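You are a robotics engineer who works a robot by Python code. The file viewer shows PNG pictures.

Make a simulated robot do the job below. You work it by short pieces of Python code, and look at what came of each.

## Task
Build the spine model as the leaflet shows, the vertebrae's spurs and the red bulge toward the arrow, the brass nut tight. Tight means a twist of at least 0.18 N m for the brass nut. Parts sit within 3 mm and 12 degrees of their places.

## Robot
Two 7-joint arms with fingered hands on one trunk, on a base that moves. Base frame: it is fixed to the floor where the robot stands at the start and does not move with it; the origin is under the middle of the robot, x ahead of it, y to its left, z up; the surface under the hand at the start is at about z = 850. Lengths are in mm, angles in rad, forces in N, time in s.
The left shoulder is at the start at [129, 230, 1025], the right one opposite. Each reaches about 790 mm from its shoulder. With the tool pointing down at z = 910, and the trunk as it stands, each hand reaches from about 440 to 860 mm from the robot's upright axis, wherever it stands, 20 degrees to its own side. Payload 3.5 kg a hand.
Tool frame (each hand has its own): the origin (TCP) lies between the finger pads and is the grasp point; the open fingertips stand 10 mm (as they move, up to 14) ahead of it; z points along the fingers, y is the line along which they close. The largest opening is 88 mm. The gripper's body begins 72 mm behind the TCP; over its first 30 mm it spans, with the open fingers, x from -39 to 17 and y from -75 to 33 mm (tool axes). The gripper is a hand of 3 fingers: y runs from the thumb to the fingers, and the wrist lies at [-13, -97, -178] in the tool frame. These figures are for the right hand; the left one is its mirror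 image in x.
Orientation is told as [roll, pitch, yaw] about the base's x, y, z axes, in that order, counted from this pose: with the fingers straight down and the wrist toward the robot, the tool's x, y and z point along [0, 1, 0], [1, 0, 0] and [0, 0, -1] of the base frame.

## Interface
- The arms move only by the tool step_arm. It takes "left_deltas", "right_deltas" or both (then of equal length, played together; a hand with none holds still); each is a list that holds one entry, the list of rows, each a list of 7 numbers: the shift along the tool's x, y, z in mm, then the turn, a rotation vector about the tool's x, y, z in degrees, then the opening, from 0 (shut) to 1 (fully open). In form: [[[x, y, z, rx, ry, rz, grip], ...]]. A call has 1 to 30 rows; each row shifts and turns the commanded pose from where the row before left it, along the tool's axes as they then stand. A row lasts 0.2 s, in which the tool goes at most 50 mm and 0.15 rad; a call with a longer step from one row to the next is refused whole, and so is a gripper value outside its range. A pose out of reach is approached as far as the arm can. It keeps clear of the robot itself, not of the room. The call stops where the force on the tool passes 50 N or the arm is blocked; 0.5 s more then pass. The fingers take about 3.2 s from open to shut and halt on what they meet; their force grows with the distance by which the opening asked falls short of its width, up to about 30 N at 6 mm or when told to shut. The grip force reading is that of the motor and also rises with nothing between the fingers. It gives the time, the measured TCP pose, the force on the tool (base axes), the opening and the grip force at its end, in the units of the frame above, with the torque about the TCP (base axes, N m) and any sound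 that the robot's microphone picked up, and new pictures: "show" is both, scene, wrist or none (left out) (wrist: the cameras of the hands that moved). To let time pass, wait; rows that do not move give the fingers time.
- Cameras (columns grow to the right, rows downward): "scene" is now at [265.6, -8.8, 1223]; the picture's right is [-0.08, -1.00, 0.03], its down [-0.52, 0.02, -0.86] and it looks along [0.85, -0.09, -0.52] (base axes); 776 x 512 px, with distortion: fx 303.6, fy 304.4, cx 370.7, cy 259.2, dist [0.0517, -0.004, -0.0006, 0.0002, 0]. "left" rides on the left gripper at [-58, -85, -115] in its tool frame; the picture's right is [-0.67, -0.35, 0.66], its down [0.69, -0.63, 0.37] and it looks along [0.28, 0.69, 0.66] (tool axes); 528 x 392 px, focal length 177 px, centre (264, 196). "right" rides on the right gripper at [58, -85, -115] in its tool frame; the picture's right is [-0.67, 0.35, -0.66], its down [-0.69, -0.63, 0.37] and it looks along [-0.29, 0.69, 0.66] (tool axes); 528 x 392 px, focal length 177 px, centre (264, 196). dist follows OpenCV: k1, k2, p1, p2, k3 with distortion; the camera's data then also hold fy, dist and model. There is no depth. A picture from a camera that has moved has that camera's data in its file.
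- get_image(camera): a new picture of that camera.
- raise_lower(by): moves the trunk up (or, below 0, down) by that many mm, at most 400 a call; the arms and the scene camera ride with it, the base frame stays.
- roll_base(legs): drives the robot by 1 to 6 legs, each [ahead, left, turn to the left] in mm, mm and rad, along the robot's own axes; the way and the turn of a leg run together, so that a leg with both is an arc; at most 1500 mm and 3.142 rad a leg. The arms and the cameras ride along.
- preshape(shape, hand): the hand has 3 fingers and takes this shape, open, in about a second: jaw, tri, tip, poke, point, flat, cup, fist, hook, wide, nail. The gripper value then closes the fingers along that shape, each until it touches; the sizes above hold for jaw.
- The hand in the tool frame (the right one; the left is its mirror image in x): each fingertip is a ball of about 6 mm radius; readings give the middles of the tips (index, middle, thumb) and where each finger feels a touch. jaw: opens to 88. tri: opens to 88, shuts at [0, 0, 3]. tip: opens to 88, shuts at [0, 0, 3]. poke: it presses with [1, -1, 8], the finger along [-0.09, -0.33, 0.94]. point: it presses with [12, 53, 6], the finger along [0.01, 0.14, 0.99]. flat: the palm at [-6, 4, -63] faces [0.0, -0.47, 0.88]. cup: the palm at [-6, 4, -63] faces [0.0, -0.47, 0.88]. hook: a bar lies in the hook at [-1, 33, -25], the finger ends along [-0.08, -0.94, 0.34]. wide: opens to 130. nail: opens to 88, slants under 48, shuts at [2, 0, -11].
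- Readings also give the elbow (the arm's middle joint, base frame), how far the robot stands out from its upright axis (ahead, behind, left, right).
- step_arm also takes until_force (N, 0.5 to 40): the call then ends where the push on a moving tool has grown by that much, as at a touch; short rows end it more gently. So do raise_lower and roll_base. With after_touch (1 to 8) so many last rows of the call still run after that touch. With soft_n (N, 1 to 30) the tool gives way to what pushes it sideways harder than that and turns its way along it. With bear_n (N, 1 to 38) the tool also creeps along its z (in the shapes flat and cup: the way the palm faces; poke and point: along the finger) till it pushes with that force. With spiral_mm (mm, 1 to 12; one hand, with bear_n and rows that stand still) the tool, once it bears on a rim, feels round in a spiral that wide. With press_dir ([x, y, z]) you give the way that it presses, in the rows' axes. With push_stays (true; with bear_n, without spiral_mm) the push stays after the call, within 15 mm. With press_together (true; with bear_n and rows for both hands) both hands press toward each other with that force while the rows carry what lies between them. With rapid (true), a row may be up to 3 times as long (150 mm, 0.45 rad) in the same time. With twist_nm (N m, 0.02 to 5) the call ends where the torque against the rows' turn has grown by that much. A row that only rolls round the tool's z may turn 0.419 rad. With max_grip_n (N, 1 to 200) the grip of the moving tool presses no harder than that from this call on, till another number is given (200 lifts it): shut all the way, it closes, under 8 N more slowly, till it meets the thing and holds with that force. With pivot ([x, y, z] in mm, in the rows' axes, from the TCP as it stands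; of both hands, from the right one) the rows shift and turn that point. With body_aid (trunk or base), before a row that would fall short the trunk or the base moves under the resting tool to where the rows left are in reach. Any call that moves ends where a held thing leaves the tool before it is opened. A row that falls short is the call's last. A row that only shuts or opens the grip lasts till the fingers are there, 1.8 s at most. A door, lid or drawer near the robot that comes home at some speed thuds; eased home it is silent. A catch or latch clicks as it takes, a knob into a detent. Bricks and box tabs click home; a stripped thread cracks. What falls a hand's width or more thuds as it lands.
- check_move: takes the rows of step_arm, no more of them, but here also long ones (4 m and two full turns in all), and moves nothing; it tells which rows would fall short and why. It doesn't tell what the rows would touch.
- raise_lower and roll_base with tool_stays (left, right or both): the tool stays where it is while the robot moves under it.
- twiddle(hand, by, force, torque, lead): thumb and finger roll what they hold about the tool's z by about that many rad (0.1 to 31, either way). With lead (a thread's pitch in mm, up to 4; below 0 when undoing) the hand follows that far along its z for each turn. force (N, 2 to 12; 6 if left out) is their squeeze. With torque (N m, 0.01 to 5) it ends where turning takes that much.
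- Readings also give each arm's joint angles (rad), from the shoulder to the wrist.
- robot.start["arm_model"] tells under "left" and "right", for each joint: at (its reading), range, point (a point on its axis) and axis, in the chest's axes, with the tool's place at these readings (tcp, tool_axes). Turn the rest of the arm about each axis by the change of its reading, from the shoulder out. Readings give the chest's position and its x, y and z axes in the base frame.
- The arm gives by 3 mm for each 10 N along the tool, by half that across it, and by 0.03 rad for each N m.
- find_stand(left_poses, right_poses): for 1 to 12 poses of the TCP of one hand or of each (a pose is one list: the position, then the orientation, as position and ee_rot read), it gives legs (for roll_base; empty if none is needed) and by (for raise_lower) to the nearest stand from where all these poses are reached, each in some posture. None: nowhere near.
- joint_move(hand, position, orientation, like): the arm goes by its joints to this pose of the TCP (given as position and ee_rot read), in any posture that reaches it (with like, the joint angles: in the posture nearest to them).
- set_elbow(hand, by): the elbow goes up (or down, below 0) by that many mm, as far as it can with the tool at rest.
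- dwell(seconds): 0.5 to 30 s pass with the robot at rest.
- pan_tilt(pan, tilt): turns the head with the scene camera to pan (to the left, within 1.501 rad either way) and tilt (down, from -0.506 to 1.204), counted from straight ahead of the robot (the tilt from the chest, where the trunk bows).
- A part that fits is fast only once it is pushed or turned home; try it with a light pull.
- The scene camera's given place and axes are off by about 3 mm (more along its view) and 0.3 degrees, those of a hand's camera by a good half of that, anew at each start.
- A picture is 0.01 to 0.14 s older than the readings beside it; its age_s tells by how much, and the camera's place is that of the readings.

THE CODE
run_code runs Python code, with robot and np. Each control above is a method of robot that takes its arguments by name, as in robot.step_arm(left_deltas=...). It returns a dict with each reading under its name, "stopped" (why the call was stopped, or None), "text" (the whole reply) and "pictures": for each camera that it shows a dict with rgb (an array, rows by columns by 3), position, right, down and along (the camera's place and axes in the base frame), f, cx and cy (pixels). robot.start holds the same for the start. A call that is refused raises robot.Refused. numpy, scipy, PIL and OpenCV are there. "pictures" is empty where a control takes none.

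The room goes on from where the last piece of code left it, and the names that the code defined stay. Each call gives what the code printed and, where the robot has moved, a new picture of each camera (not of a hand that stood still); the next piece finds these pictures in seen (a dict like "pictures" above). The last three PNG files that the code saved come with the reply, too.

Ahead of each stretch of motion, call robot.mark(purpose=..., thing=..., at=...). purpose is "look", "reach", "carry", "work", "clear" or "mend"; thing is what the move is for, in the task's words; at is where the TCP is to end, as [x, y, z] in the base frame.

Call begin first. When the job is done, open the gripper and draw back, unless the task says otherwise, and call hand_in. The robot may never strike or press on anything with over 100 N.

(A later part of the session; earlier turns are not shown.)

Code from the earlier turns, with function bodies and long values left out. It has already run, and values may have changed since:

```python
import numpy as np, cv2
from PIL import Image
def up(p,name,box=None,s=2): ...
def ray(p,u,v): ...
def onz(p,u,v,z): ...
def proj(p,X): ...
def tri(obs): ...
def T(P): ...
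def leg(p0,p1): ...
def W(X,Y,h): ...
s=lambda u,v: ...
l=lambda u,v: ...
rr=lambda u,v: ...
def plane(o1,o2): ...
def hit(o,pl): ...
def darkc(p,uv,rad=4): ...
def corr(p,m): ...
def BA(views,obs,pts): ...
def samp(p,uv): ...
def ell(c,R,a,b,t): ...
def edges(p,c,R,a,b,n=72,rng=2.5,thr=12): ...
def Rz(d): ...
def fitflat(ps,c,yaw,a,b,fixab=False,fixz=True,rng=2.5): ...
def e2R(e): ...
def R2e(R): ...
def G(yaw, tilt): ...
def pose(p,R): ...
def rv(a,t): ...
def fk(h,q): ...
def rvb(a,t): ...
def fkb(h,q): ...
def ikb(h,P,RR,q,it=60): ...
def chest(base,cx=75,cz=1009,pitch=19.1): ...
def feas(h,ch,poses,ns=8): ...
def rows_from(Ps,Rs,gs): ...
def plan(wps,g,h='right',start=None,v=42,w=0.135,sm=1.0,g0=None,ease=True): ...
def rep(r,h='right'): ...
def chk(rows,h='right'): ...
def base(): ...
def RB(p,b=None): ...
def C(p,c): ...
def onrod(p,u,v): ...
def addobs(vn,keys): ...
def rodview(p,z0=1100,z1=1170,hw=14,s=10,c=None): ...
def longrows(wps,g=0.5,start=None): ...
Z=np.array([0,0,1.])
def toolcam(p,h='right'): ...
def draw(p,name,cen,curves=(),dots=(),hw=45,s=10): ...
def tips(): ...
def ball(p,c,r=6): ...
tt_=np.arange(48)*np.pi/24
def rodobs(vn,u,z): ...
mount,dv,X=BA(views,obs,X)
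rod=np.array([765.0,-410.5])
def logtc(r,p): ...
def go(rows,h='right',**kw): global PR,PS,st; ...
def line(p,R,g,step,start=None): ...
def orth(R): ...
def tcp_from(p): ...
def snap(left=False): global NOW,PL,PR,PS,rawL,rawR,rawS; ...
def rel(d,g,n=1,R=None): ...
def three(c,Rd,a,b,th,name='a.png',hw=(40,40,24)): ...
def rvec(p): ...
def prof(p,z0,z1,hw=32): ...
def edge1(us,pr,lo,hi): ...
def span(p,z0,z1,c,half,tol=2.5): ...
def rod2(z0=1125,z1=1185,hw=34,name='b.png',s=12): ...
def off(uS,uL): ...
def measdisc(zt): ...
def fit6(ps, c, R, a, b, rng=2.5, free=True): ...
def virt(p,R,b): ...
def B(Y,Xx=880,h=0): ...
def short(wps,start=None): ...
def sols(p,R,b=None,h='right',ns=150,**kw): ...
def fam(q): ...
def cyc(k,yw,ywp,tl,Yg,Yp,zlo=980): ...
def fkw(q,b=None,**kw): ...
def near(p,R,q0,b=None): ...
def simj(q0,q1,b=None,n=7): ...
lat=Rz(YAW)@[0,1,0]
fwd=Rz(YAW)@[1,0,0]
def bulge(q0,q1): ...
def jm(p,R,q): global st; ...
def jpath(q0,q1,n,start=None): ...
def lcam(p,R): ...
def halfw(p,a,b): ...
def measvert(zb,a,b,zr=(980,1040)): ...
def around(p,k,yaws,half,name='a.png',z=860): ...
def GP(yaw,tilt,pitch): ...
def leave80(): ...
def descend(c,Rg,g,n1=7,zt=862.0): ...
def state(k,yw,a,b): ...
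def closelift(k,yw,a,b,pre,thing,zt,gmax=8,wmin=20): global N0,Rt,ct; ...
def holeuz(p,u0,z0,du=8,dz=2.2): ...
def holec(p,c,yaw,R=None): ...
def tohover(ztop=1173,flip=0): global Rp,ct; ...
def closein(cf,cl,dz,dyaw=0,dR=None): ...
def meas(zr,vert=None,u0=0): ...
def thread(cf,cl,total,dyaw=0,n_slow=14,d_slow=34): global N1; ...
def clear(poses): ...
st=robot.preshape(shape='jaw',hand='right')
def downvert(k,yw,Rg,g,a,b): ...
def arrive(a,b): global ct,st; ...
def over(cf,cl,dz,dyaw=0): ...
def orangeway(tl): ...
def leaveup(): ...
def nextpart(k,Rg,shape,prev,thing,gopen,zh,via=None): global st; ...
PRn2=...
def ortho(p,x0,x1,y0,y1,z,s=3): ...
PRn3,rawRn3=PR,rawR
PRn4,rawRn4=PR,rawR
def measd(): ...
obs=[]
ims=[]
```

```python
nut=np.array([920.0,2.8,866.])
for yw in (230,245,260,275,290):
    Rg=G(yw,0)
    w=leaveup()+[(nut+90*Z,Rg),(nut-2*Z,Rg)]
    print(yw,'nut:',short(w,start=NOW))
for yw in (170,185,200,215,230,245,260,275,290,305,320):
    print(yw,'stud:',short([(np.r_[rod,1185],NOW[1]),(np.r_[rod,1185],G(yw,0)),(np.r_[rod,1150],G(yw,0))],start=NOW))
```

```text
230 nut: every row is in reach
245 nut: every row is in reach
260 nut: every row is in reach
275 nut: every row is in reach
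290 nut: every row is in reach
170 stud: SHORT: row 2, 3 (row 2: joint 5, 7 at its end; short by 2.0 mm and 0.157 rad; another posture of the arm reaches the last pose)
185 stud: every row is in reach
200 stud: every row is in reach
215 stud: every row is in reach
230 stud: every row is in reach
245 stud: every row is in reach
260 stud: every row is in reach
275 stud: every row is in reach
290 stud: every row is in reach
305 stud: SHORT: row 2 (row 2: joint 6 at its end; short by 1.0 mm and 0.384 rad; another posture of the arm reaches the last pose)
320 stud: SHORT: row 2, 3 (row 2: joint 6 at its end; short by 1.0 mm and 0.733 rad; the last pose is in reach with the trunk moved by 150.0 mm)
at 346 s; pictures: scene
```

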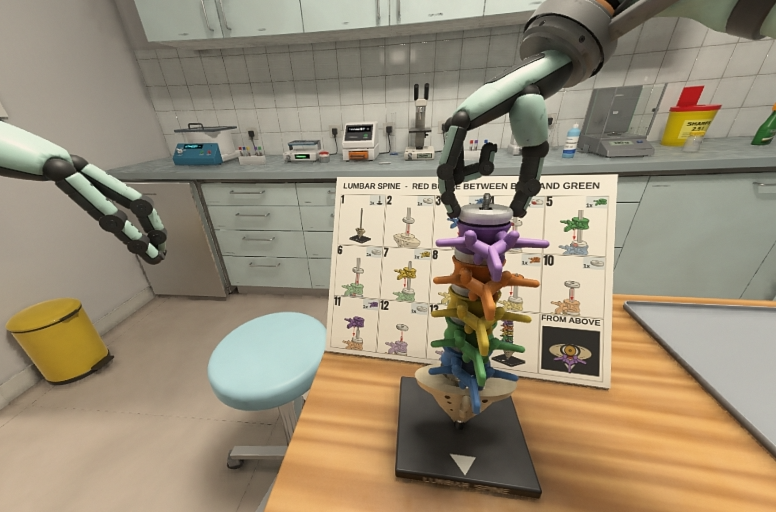

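```python
Rg=G(261,0); ph=np.r_[nut[:2],905]
S0=(NOW[0]-1.2*Z,NOW[1])
rw=plan([(np.r_[NOW[0][:2],1184],NOW[1]),(np.r_[NOW[0][:2],1184]+lat*90,NOW[1]),(ph+45*Z,Rg),(ph,Rg)],.58,start=S0,v=38,sm=.5)
t=robot.check_move(right_deltas=[rw])['text']; print(t.split('\n')[0],len(rw),clear(list(zip(plan.P,plan.R)))); assert 'short' not in t
D=(plan.P-np.r_[rod,0])@np.array([fwd,lat,Z]).T; print(D[:7])
m=(D[:,1]>15)&(D[:,1]<70); assert (D[m,2]>1172).all()
go(rel(-1.2*Z,0,1),show='none')
robot.mark(purpose="clear",thing="last white disc",at=[765,-412,1184])
go([[0,0,0,0,0,0,.58]],show='none')
robot.mark(purpose="reach",thing="brass nut",at=[920,2.8,865])
go(rw,show='none'); print(st['right_joint angles']); snap(True); rod2(1105,1165)
dk=darkc(PR,proj(PR,nut),6)[0]; c=onz(PR,*dk,866.); print(NOW[0],R2e(NOW[1]),c)
draw(PR,'a.png',c,[ell(c,np.eye(3),14.3,14.3,tt_),ell(c-11*Z,np.eye(3),14.3,14.3,tt_),ell(c,np.eye(3),3.1,3.1,tt_)],[c],hw=50,s=8);
```

```text
every row is in reach 17 [304. 217. 221. 265. 240. 173.]
[[   0.37   -1.39 1142.34]
 [   0.37   -0.33 1160.07]
 [   0.37   15.74 1181.6 ]
 [   0.4    50.91 1183.89]
 [   1.77   87.1  1179.84]
 [   7.37  119.08 1163.25]
 [  14.33  149.7  1142.64]]
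time_s: 346.4 | right_position: [763.5, -412.3, 1141.8] | right_ee_rot: [0.259, 0.003, -1.711] | right_ft_force: [-0.9, -0.4, 0.0] | right_ft_torque: [0.01, 0.03, -0.02] | right_grip_width: 38.6 | right_grip_force: 3.8 | right_fingertips: [[0.2, 23.9, 2.6], [-6.4, -1.8, -45.7], [0.9, -26.7, 1.7]] | right_touch: [[0.1, 19.9, 3.2], -, [0.3, -21.8, 2.9]]
time_s: 347.6 | right_position: [763.5, -412.3, 1141.8] | right_ee_rot: [0.259, 0.003, -1.711] | right_ft_force: [-0.5, 1.0, -0.1] | right_mean force: [-0.07, -0.29, 0.11] | right_ft_torque: [0.0, -0.01, 0.04] | right_grip_width: 50.2 | right_grip_force: 0.1 | right_fingertips: [[-0.2, 30.7, 3.3], [-6.6, -2.4, -40.9], [0.1, -32.2, 2.1]]
time_s: 352.2 | right_position: [918.9, 2.7, 903.4] | right_ee_rot: [-0.004, -0.007, -1.728] | right_ft_force: [0.1, -0.4, 0.2] | right_ft_torque: [0.01, 0.01, 0.03] | right_grip_width: 50.4 | right_grip_force: 0.0 | right_fingertips: [[-0.2, 30.7, 3.3], [-7.0, -2.7, -40.4], [0.1, -32.2, 2.1]]
[1.95, 1.895, -1.738, 1.436, -1.241, 1.909, 0.817]
[919.33   3.53 902.17] [-0.   -0.01 -1.73] [919.88   2.47 866.  ]
at 352 s; pictures: scene, right, b.png, a.png
```

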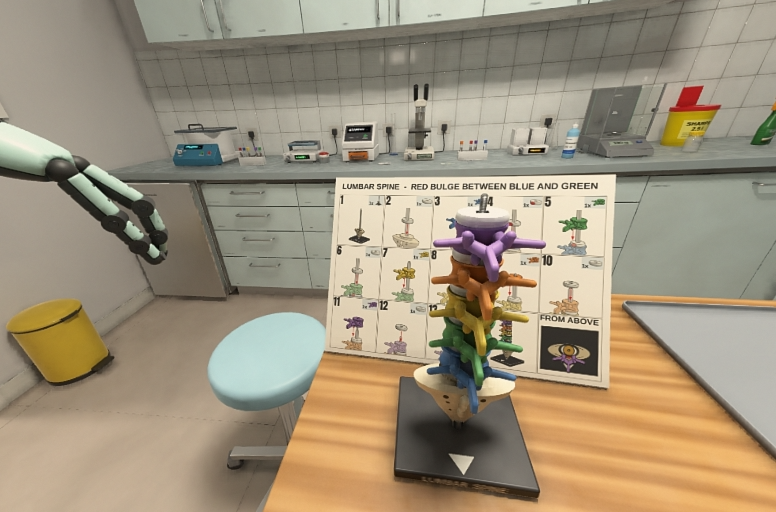

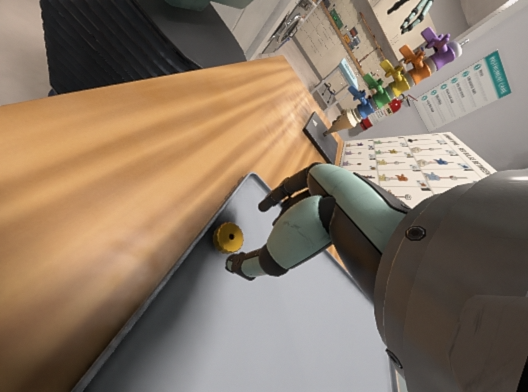

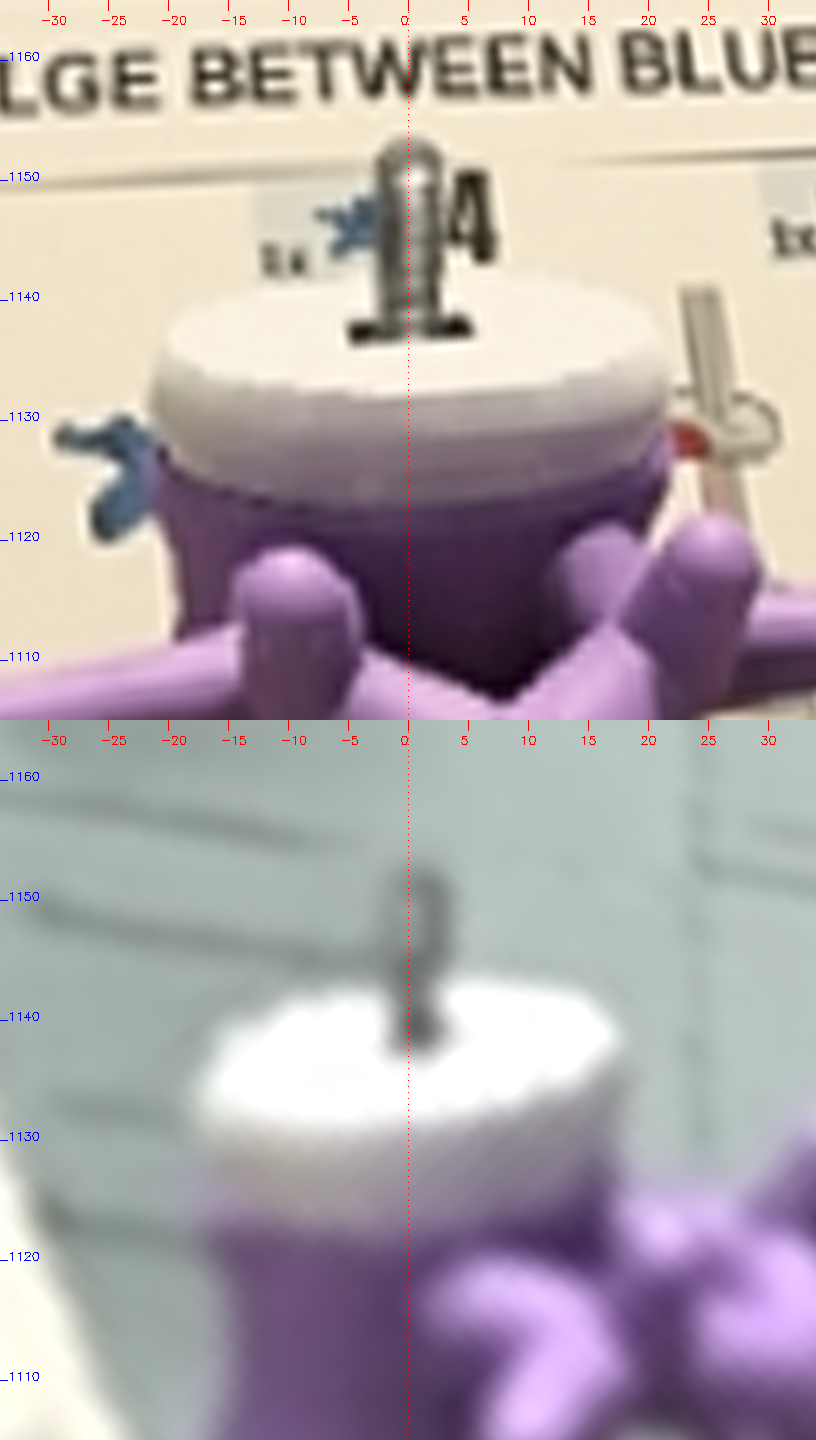

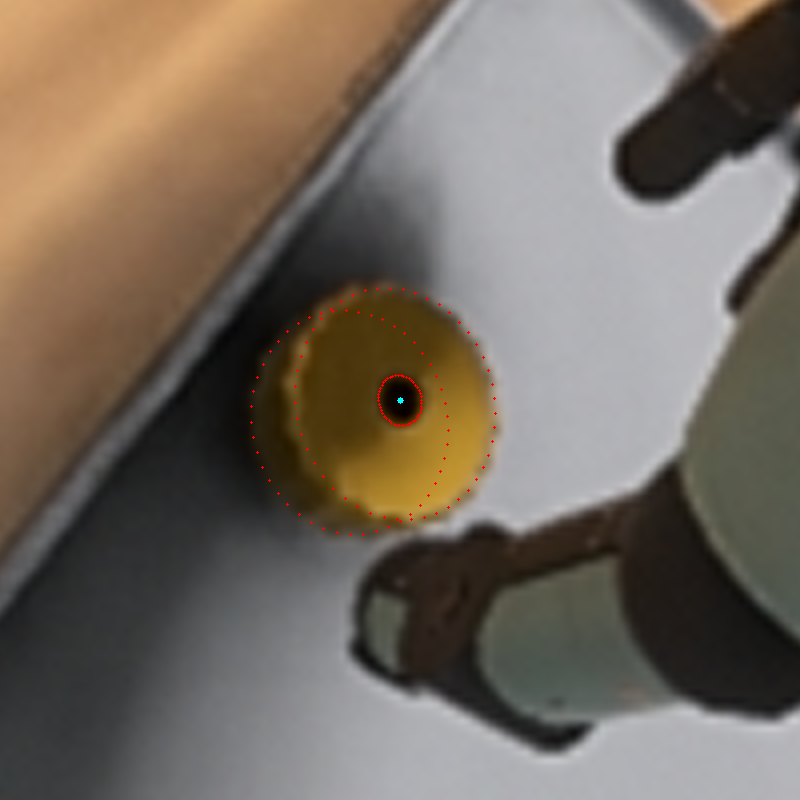

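```python
PRside=PR
nut=np.array([919.95,2.7,866.])
pg=np.r_[nut[:2],864.6]+Rg[:,1]*.7
rw=line(pg+14*Z,Rg,.48,8,start=NOW)+line(pg+3*Z,Rg,.48,3.8,start=(pg+14*Z,Rg))+line(pg,Rg,.48,1.01,start=(pg+3*Z,Rg))
go(rw,until_force=3); snap()
def nutR(c0,z=None):
    dk=darkc(PR,proj(PR,c0),5)[0]; return onz(PR,*dk,c0[2] if z is None else z)
def drawnut(c,name='a.png',R=np.eye(3)): return draw(PR,name,c,[ell(c,R,14.6,14.6,tt_),ell(c-11*R[:,2],R,14.6,14.6,tt_),ell(c,R,3.1,3.1,tt_)],[c],hw=45,s=8)
c=nutR(nut); print(NOW[0],R2e(NOW[1]),c,NOW[1].T@(c-NOW[0])); drawnut(c);
```

```text
time_s: 354.7 | right_position: [921.3, -0.7, 865.3] | right_ee_rot: [0.0, 0.002, -1.733] | right_ft_force: [0.0, -0.2, 0.6] | right_ft_torque: [-0.02, -0.01, -0.01] | right_grip_width: 42.1 | right_grip_force: 0.0 | right_fingertips: [[0.3, 27.3, 3.1], [-7.1, -3.6, -38.6], [-0.7, -28.0, 3.1]]
[921.74   0.42 865.15] [ 0.    0.   -1.73] [920.83   2.25 866.  ] [-1.19 -1.66 -0.85]
at 355 s; pictures: scene, right, a.png
```

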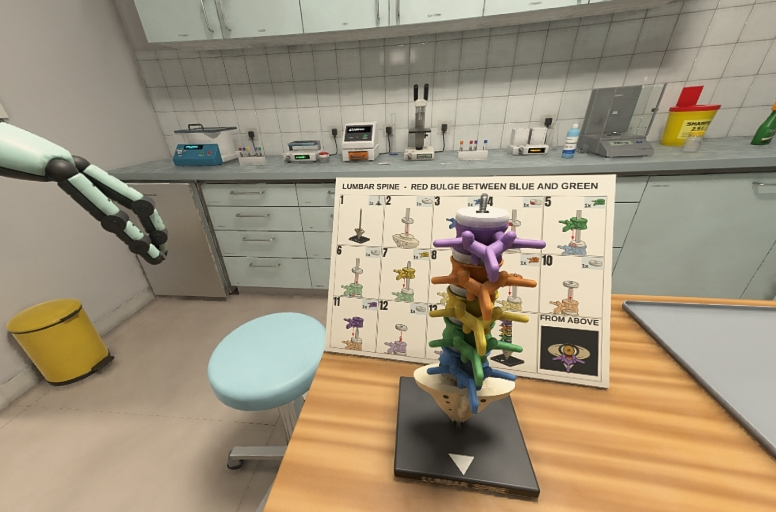

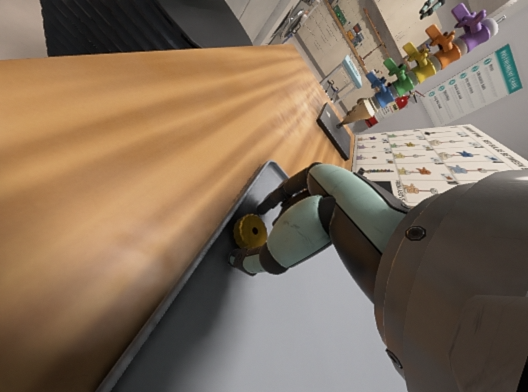

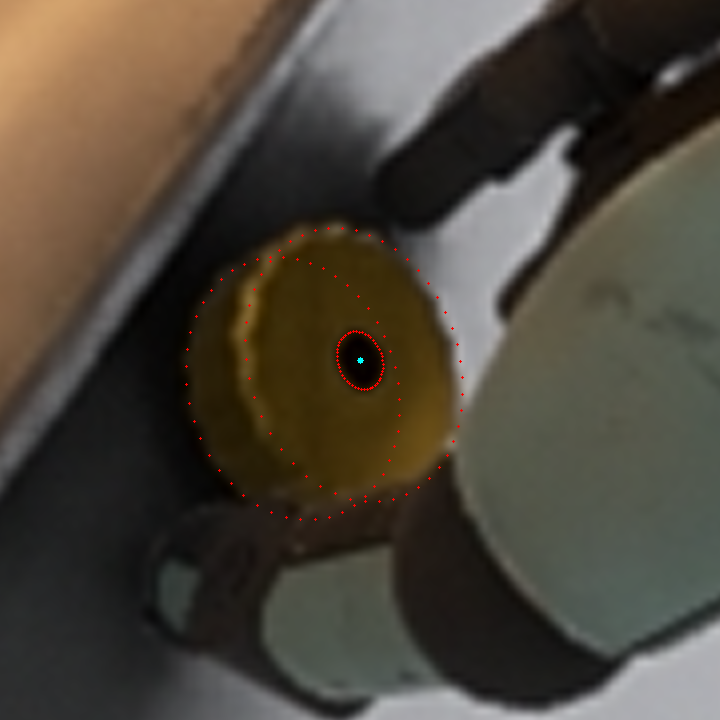

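```python
go([[-1.0,-.8,.3,0,0,0,0.]]+[[0,0,0,0,0,0,0.]]*5,max_grip_n=9); snap()
c=nutR(nut); N0=NOW; ct=NOW[1].T@(c-NOW[0]); Rt=NOW[1].T.copy(); print(NOW[0],c,ct); im=drawnut(c)
if st['right_grip_force']>2.5 and st['right_grip_width']>20:
    robot.mark(purpose="carry",thing="brass nut",at=[765,-410.5,1163])
    go(rel([0,0,4],0,2)+rel([0,0,18],0,3)); snap(); c=nutR(NOW[0]+NOW[1]@ct); print(NOW[0],NOW[1].T@(c-NOW[0]))
    Image.fromarray(np.hstack([im,drawnut(c,None)])).save('a.png')
```

```text
time_s: 356.3 | right_position: [919.9, -0.4, 866.0] | right_ee_rot: [0.0, 0.002, -1.733] | right_ft_force: [-0.2, -0.1, -0.3] | right_mean force: [0.02, 0.04, 0.07] | right_ft_torque: [0.01, 0.01, 0.0] | right_grip_width: 24.9 | right_grip_force: 8.7 | right_fingertips: [[0.3, 17.5, 2.8], [-6.7, -3.2, -43.9], [-0.6, -18.7, 1.5]] | right_touch: [[-0.2, 13.9, 3.1], -, [1.6, -14.5, 2.3]]
[919.62   0.36 866.44] [918.7   -0.52 866.  ] [-0.77  1.01  0.44]
time_s: 357.7 | right_position: [919.0, 2.2, 886.0] | right_ee_rot: [0.0, 0.002, -1.733] | right_ft_force: [0.3, -0.2, 0.4] | right_ft_torque: [0.01, -0.01, -0.02] | right_grip_width: 24.8 | right_grip_force: 9.0 | right_fingertips: [[0.3, 17.5, 2.8], [-8.0, -2.3, -49.5], [-0.6, -18.7, 1.5]] | right_touch: [[0.6, 14.4, 3.3], -, [1.3, -15.0, 2.3]]
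[919.54   1.84 886.62] [-0.88  1.39  0.44]
at 358 s; pictures: scene, right, a.png
```

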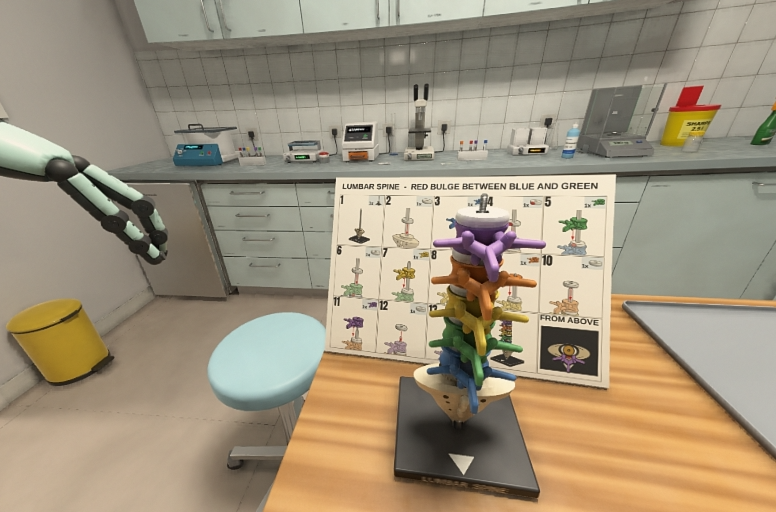

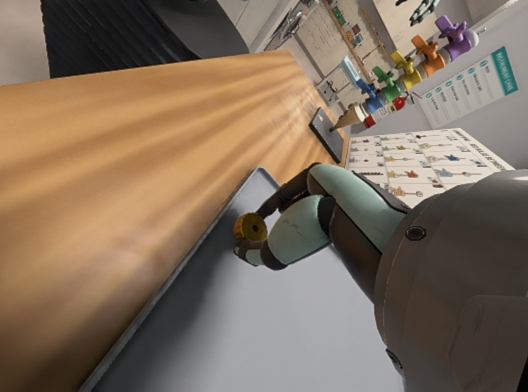

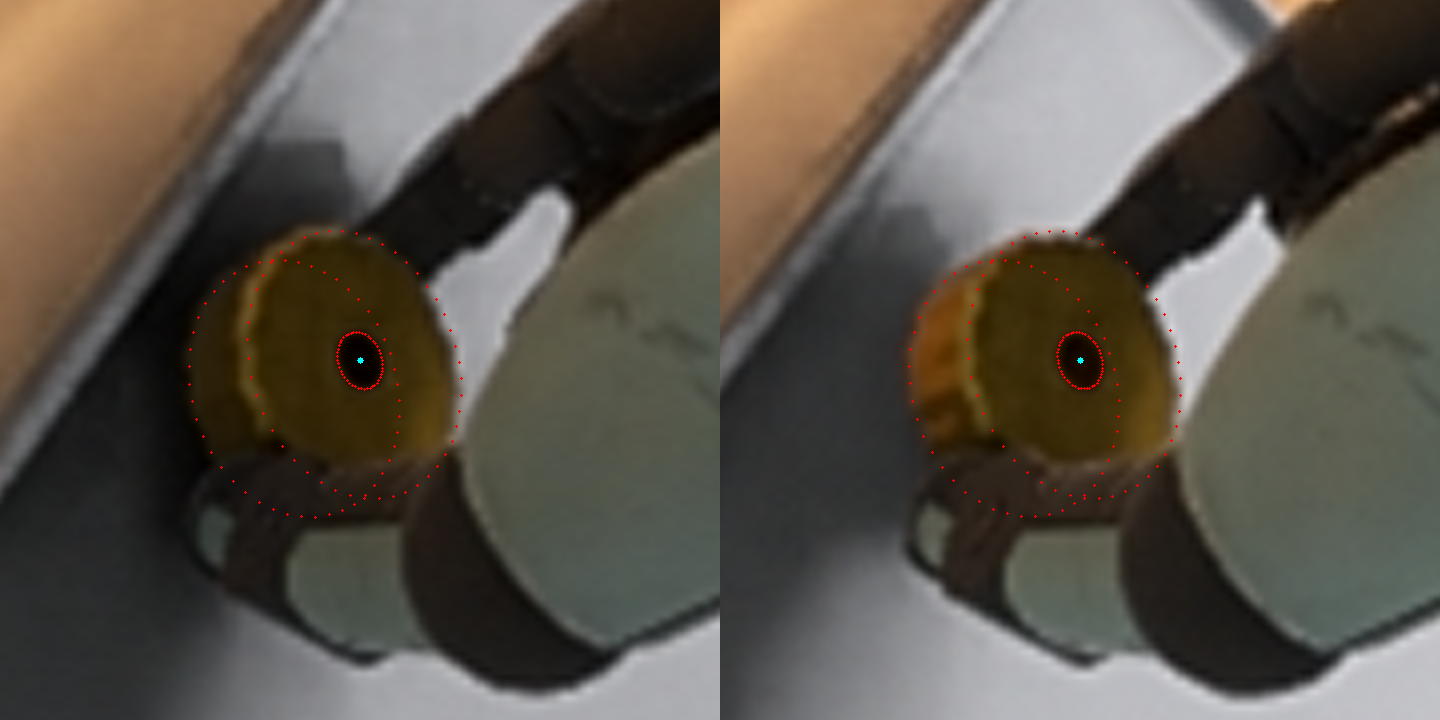

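```python
ct=np.array([-.2,.4,-.9]); Rp=G(260.7,0); pp=np.r_[rod,1176]+.5*fwd-.5*lat-Rp@ct
rw=plan([(NOW[0]+[-5,-10,60],NOW[1]),(pp+lat*75+14*Z,Rp),(pp,Rp)],0,start=NOW,v=36)
t=robot.check_move(right_deltas=[rw])['text']; print(t.split('\n')[0],len(rw),clear(list(zip(plan.P,plan.R)))); assert 'short' not in t
print(((plan.P-np.r_[rod,0])@np.array([fwd,lat,Z]).T)[-6:])
go(rw); snap(True); print(st['right_joint angles'])
c=nutR(NOW[0]+NOW[1]@ct); d=c-np.r_[rod,0]; print(NOW[0],R2e(NOW[1]),NOW[1].T@(c-NOW[0]),'abs',d@fwd,d@lat,c[2]); drawnut(c); rod2(1130,1190,hw=30,s=14)
```

```text
every row is in reach 17 [336. 213. 227. 308. 243. 177.]
[[  15.29  142.21 1142.03]
 [   9.34  113.31 1160.96]
 [   4.44   83.34 1175.36]
 [   1.69   51.22 1180.6 ]
 [   0.82   17.21 1177.8 ]
 [   0.69   -0.1  1175.1 ]]
time_s: 362.2 | right_position: [765.7, -413.4, 1176.2] | right_ee_rot: [0.0, 0.003, -1.733] | right_ft_force: [0.3, 0.3, -1.8] | right_ft_torque: [-0.02, 0.02, 0.04] | right_grip_width: 22.9 | right_grip_force: 9.1 | right_fingertips: [[0.3, 17.5, 2.8], [-8.0, -2.3, -49.5], [-0.6, -18.7, 1.5]] | right_touch: [[-0.3, 13.4, 3.0], -, [-0.7, -14.9, 1.9]]
[2.485, 0.89, -1.368, 1.066, -1.281, 1.894, 1.895]
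[ 766.09 -412.07 1175.15] [-0.    0.   -1.73] [-0.38  0.02 -0.9 ] abs 0.9712195246653061 -1.3796993732141067 1176.0539012179408
at 362 s; pictures: scene, right, a.png, b.png
```

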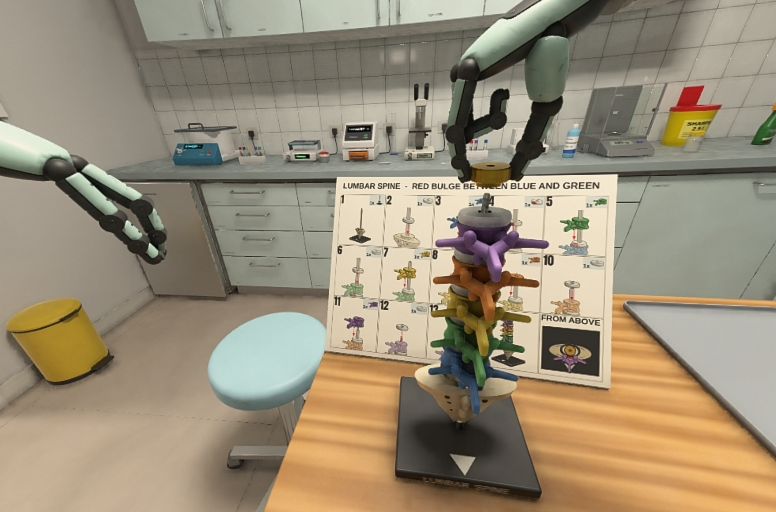

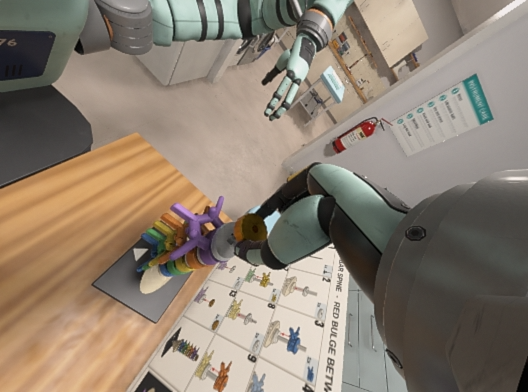

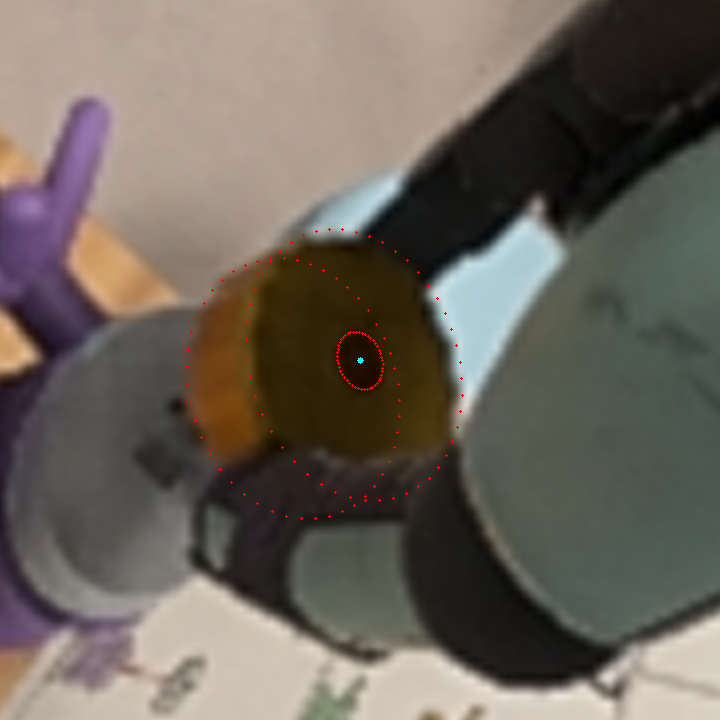

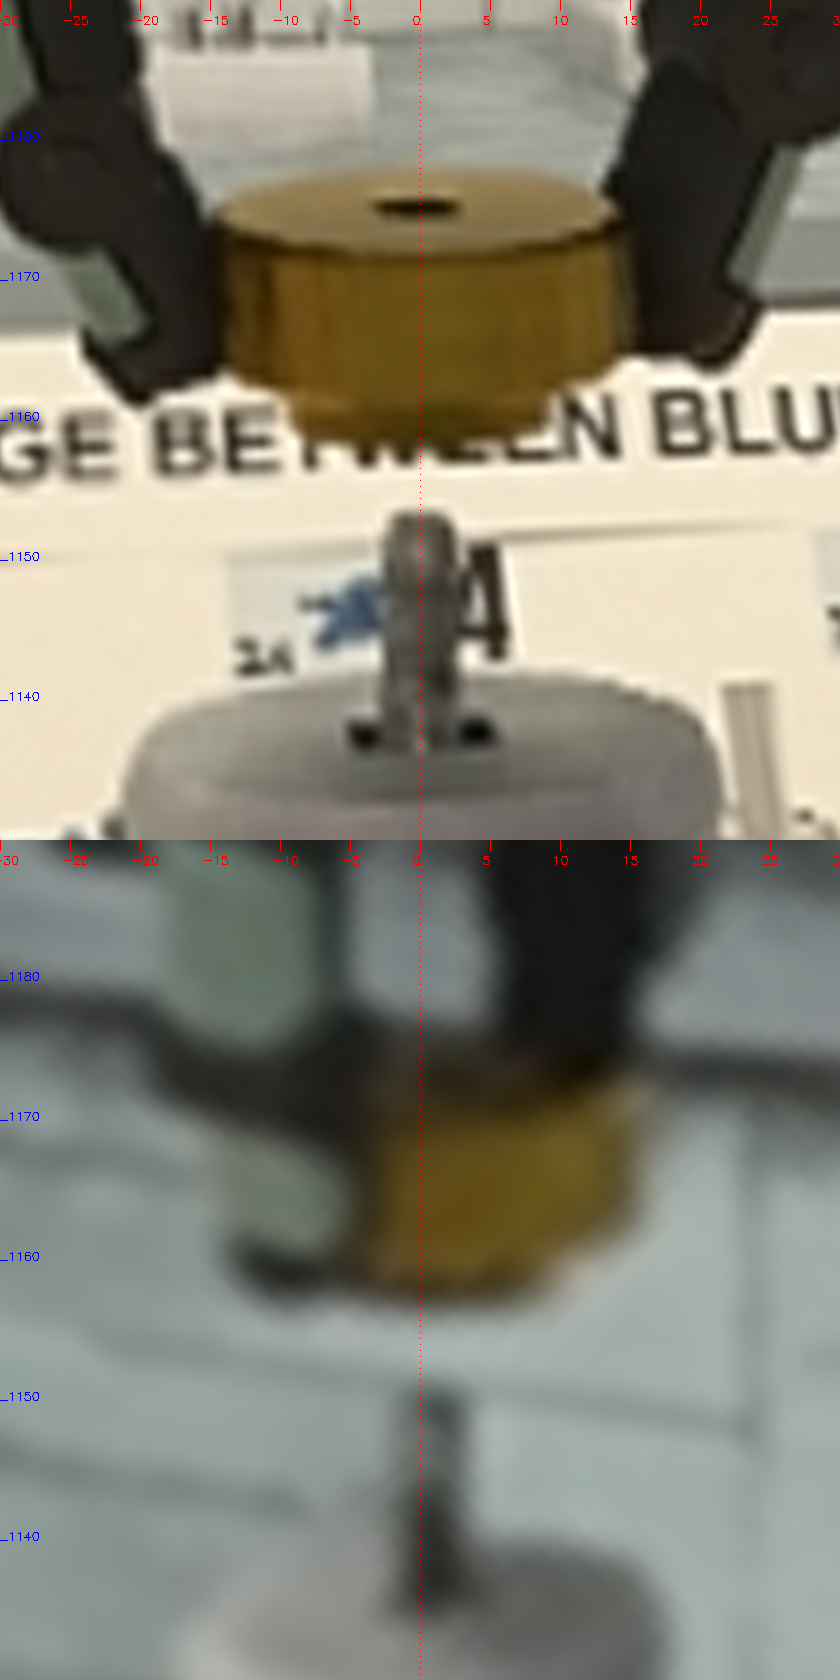

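```python
for nm,p in (('S',PS),('L',PL),('R',PR)):
    v=np.array(p['position'])-np.r_[rod,1175]; print(nm,'elev',np.degrees(np.arctan2(v[2],np.hypot(*v[:2]))).round(1),'dist',np.linalg.norm(v).round(),'dir fwd,lat',(v@fwd).round(),(v@lat).round())
def avg(cam,n=6):
    ps=[robot.get_image(camera=cam)['pictures'][cam] for _ in range(n)]
    return np.mean([p['rgb'].astype(float) for p in ps],0).astype(np.uint8)
PS=dict(PS,rgb=avg('scene')); PR=dict(PR,rgb=avg('right')); PL=dict(PL,rgb=avg('left'))
def nutcurves(c,R): 
    n=R[:,2]; return [ell(c,R,14.6,14.6,tt_),ell(c-11*n,R,14.6,14.6,tt_),ell(c,R,3.1,3.1,tt_),ell(c-15*n,R,9.2,9.2,tt_)]
def bright(p,g=.6): return dict(p,rgb=(255*(p['rgb']/255.)**g).astype(np.uint8))
cS=np.r_[rod,1175.2]-.2*rvec(PS)
cR=nutR(NOW[0]+NOW[1]@ct)
a=draw(bright(PS),None,cS-5*Z,nutcurves(cS,np.eye(3)),[cS],hw=30,s=14)
b=draw(bright(PR,.5),None,cR,nutcurves(cR,np.eye(3)),[cR],hw=30,s=14)
Image.fromarray(np.hstack([a,b])).save('a.png'); rod2(1140,1182,hw=22,s=20)
```

```text
S elev 10.7 dist 272.0 dir fwd,lat 261.0 -57.0
L elev 9.8 dist 397.0 dir fwd,lat 193.0 -340.0
R elev 48.8 dist 154.0 dir fwd,lat 56.0 84.0
at 362 s; pictures: a.png, b.png
```

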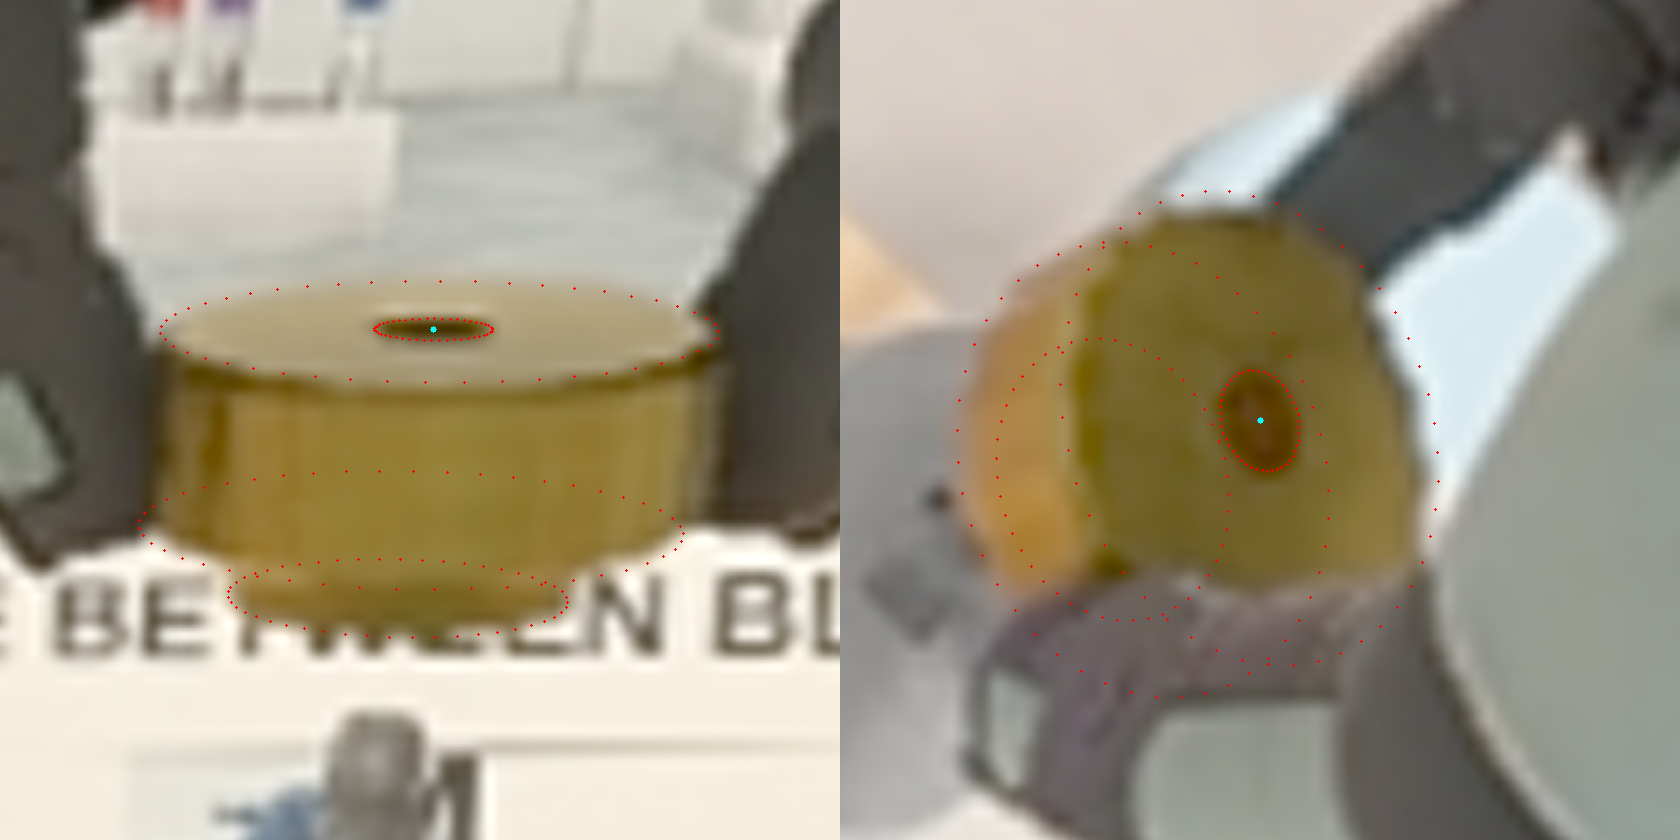

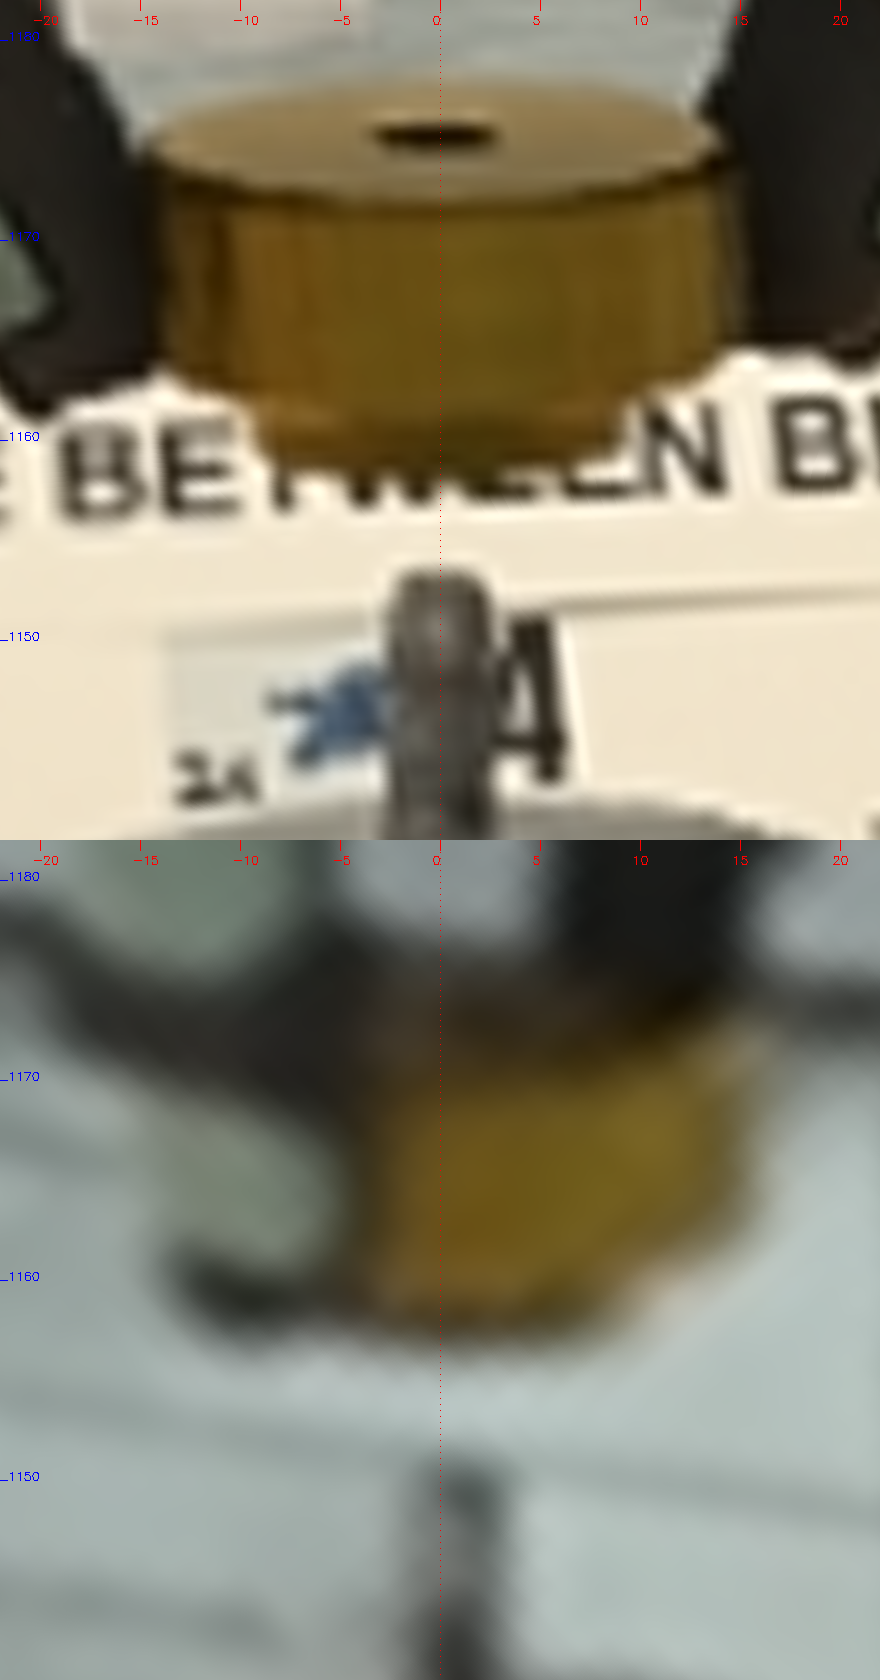

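```python
N1=NOW
rw=rel(-.2*fwd-5*Z,0,2)+rel(-12*Z,0,12)
go(rw,until_force=2.5); snap(True); print(NOW[0],NOW[0]-N1[0]); rod2(1128,1178,hw=30,s=14)
c=nutR(NOW[0]+NOW[1]@ct); print(NOW[1].T@(c-NOW[0]))
draw(bright(PR,.5),'a.png',c,nutcurves(c,np.eye(3)),[c],hw=35,s=10);
```

```text
time_s: 365.7 | right_position: [765.9, -412.7, 1157.1] | right_ee_rot: [0.0, 0.003, -1.733] | right_ft_force: [-1.6, -0.5, -2.2] | right_ft_torque: [0.0, 0.02, 0.0] | right_grip_width: 22.9 | right_grip_force: 9.2 | right_fingertips: [[0.3, 17.5, 2.8], [-8.0, -2.3, -49.5], [-0.6, -18.7, 1.5]] | right_touch: [[0.0, 14.4, 3.4], -, [0.0, -15.3, 1.8]] | stopped in row 14 (right hand): the force on the tool changed by as much as was asked; the commanded pose now lies on the row's line, as far along as the tool got
[ 765.99 -412.5  1157.12] [ -0.1   -0.43 -18.03]
[-0.72 -0.19 -0.9 ]
at 366 s; pictures: scene, right, b.png, a.png
```

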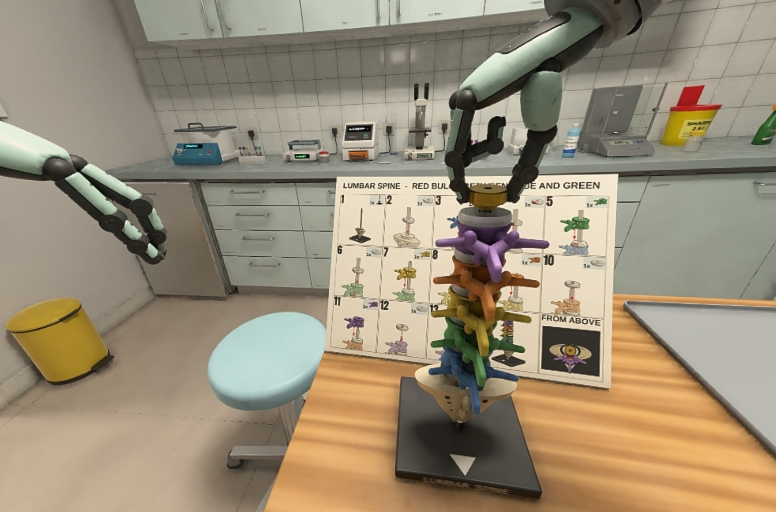

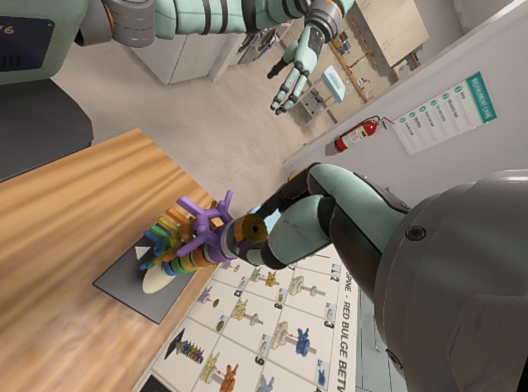

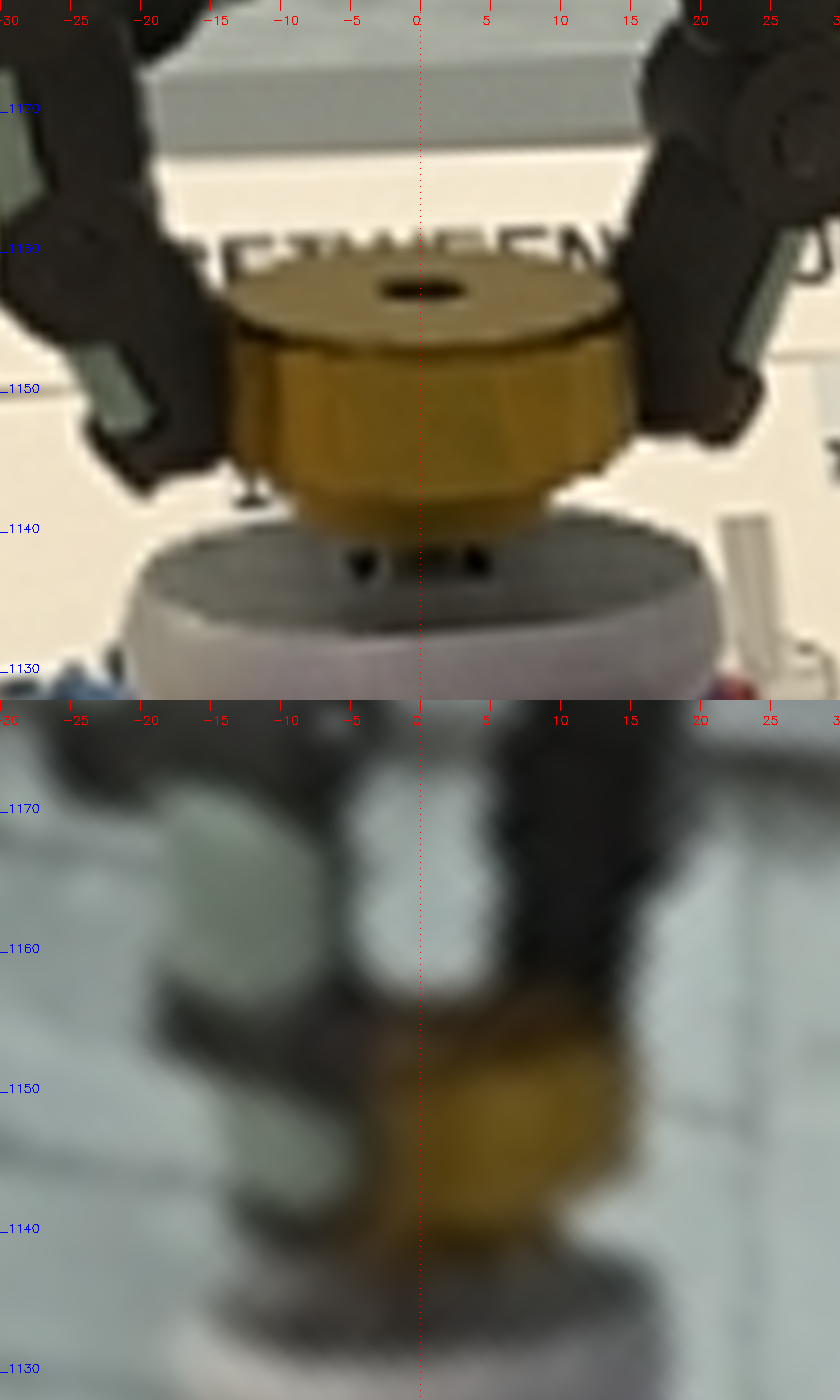

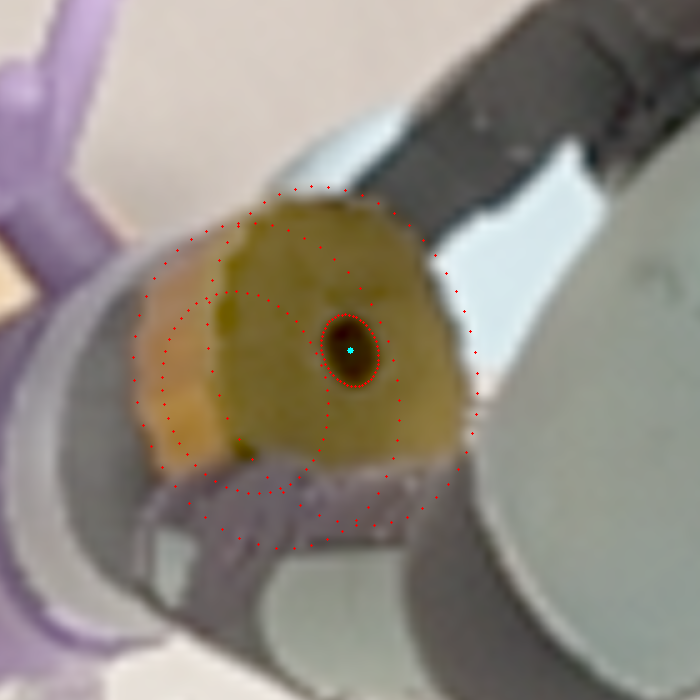

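```python
r=robot.dwell(seconds=.6); print(r['text'])
```

```text
time_s: 366.3
left_position: [806.2, -727.5, 1128.7]
left_ee_rot: [-0.005, -0.004, 2.007]
left_ft_force: [0.2, 0.5, -0.5]
left_mean force: [0.02, 0.26, 0.07]
left_ft_torque: [-0.01, 0.0, -0.01]
left_grip_width: 87.5
left_grip_force: 0.0
left_shape: jaw
left_fingertips: [[-5.1, 49.3, 2.3], [8.2, 49.9, 3.1], [0.0, -50.0, 0.9]]
left_joint angles: [1.934, 1.702, -0.71, 1.833, 2.854, -1.927, 0.564]
left_elbow: [967.5, -998.4, 1121.4]
right_position: [765.9, -412.7, 1157.1]
right_ee_rot: [0.0, 0.002, -1.733]
right_ft_force: [-0.8, 0.0, -1.7]
right_mean force: [-1.33, -0.3, -1.71]
right_ft_torque: [-0.02, 0.0, 0.03]
right_grip_width: 22.9
right_grip_force: 9.4
right_shape: tip
right_fingertips: [[0.3, 17.5, 2.8], [-8.0, -2.3, -49.5], [-0.6, -18.7, 1.5]]
right_touch: [[-0.1, 14.4, 2.9], -, [0.4, -14.0, 2.3]]
right_joint angles: [2.447, 0.922, -1.353, 1.15, -1.271, 1.829, 1.944]
right_elbow: [982.9, -170.3, 1202.7]
trunk travel left (down, up): [-101.0, 354.0]
robot x, y, heading: [1280.1, -549.9, 2.967]
stands out: [597.0, 249.0, 566.0, 380.0]
chest position: [1208.2, -533.7, 1009.7]
chest axes: [[-0.9297, 0.1687, -0.3273], [-0.1782, -0.984, -0.001], [-0.3222, 0.0574, 0.9449]]
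head pan, tilt: [0.152, 0.15]
at 366 s; pictures: scene
```

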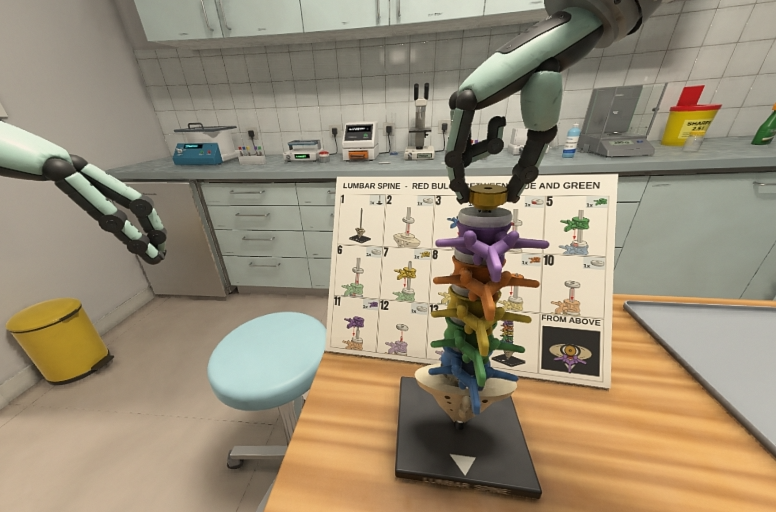

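```python
robot.mark(purpose="work",thing="brass nut",at=[765.9,-412.7,1152.5])
st=robot.twiddle(hand='right',by=6.3,force=7,torque=.22,lead=1.5)
print('\n'.join(l for l in st['text'].split('\n') if not l.startswith('left')))
snap(True); rod2(1128,1178,hw=30,s=14); print(NOW[0],holeuz(PS,0,1156,du=5,dz=3))
```

```text
time_s: 388.7
right_position: [766.2, -412.1, 1156.8]
right_ee_rot: [0.0, 0.003, -1.733]
right_ft_force: [-0.6, -0.1, 0.4]
right_ft_torque: [-0.01, -0.01, -0.05]
right_grip_width: 26.6
right_grip_force: 0.1
right_shape: tip
right_fingertips: [[7.1, 20.3, 3.9], [-7.8, -2.5, -43.6], [-6.3, -21.0, 3.2]]
right_joint angles: [2.443, 0.923, -1.353, 1.152, -1.271, 1.826, 1.944]
right_elbow: [983.1, -169.8, 1200.3]
trunk travel left (down, up): [-101.0, 354.0]
robot x, y, heading: [1280.1, -549.9, 2.967]
stands out: [597.0, 249.0, 566.0, 380.0]
chest position: [1208.7, -533.7, 1009.8]
chest axes: [[-0.9299, 0.1687, -0.3268], [-0.1782, -0.984, -0.0009], [-0.3217, 0.0574, 0.9451]]
head pan, tilt: [0.152, 0.15]
fingers rolled: 6.37
strokes: 11
[ 765.71 -411.87 1157.35] (np.float64(0.05), np.float64(1155.9))
at 389 s; pictures: scene, right, b.png
```

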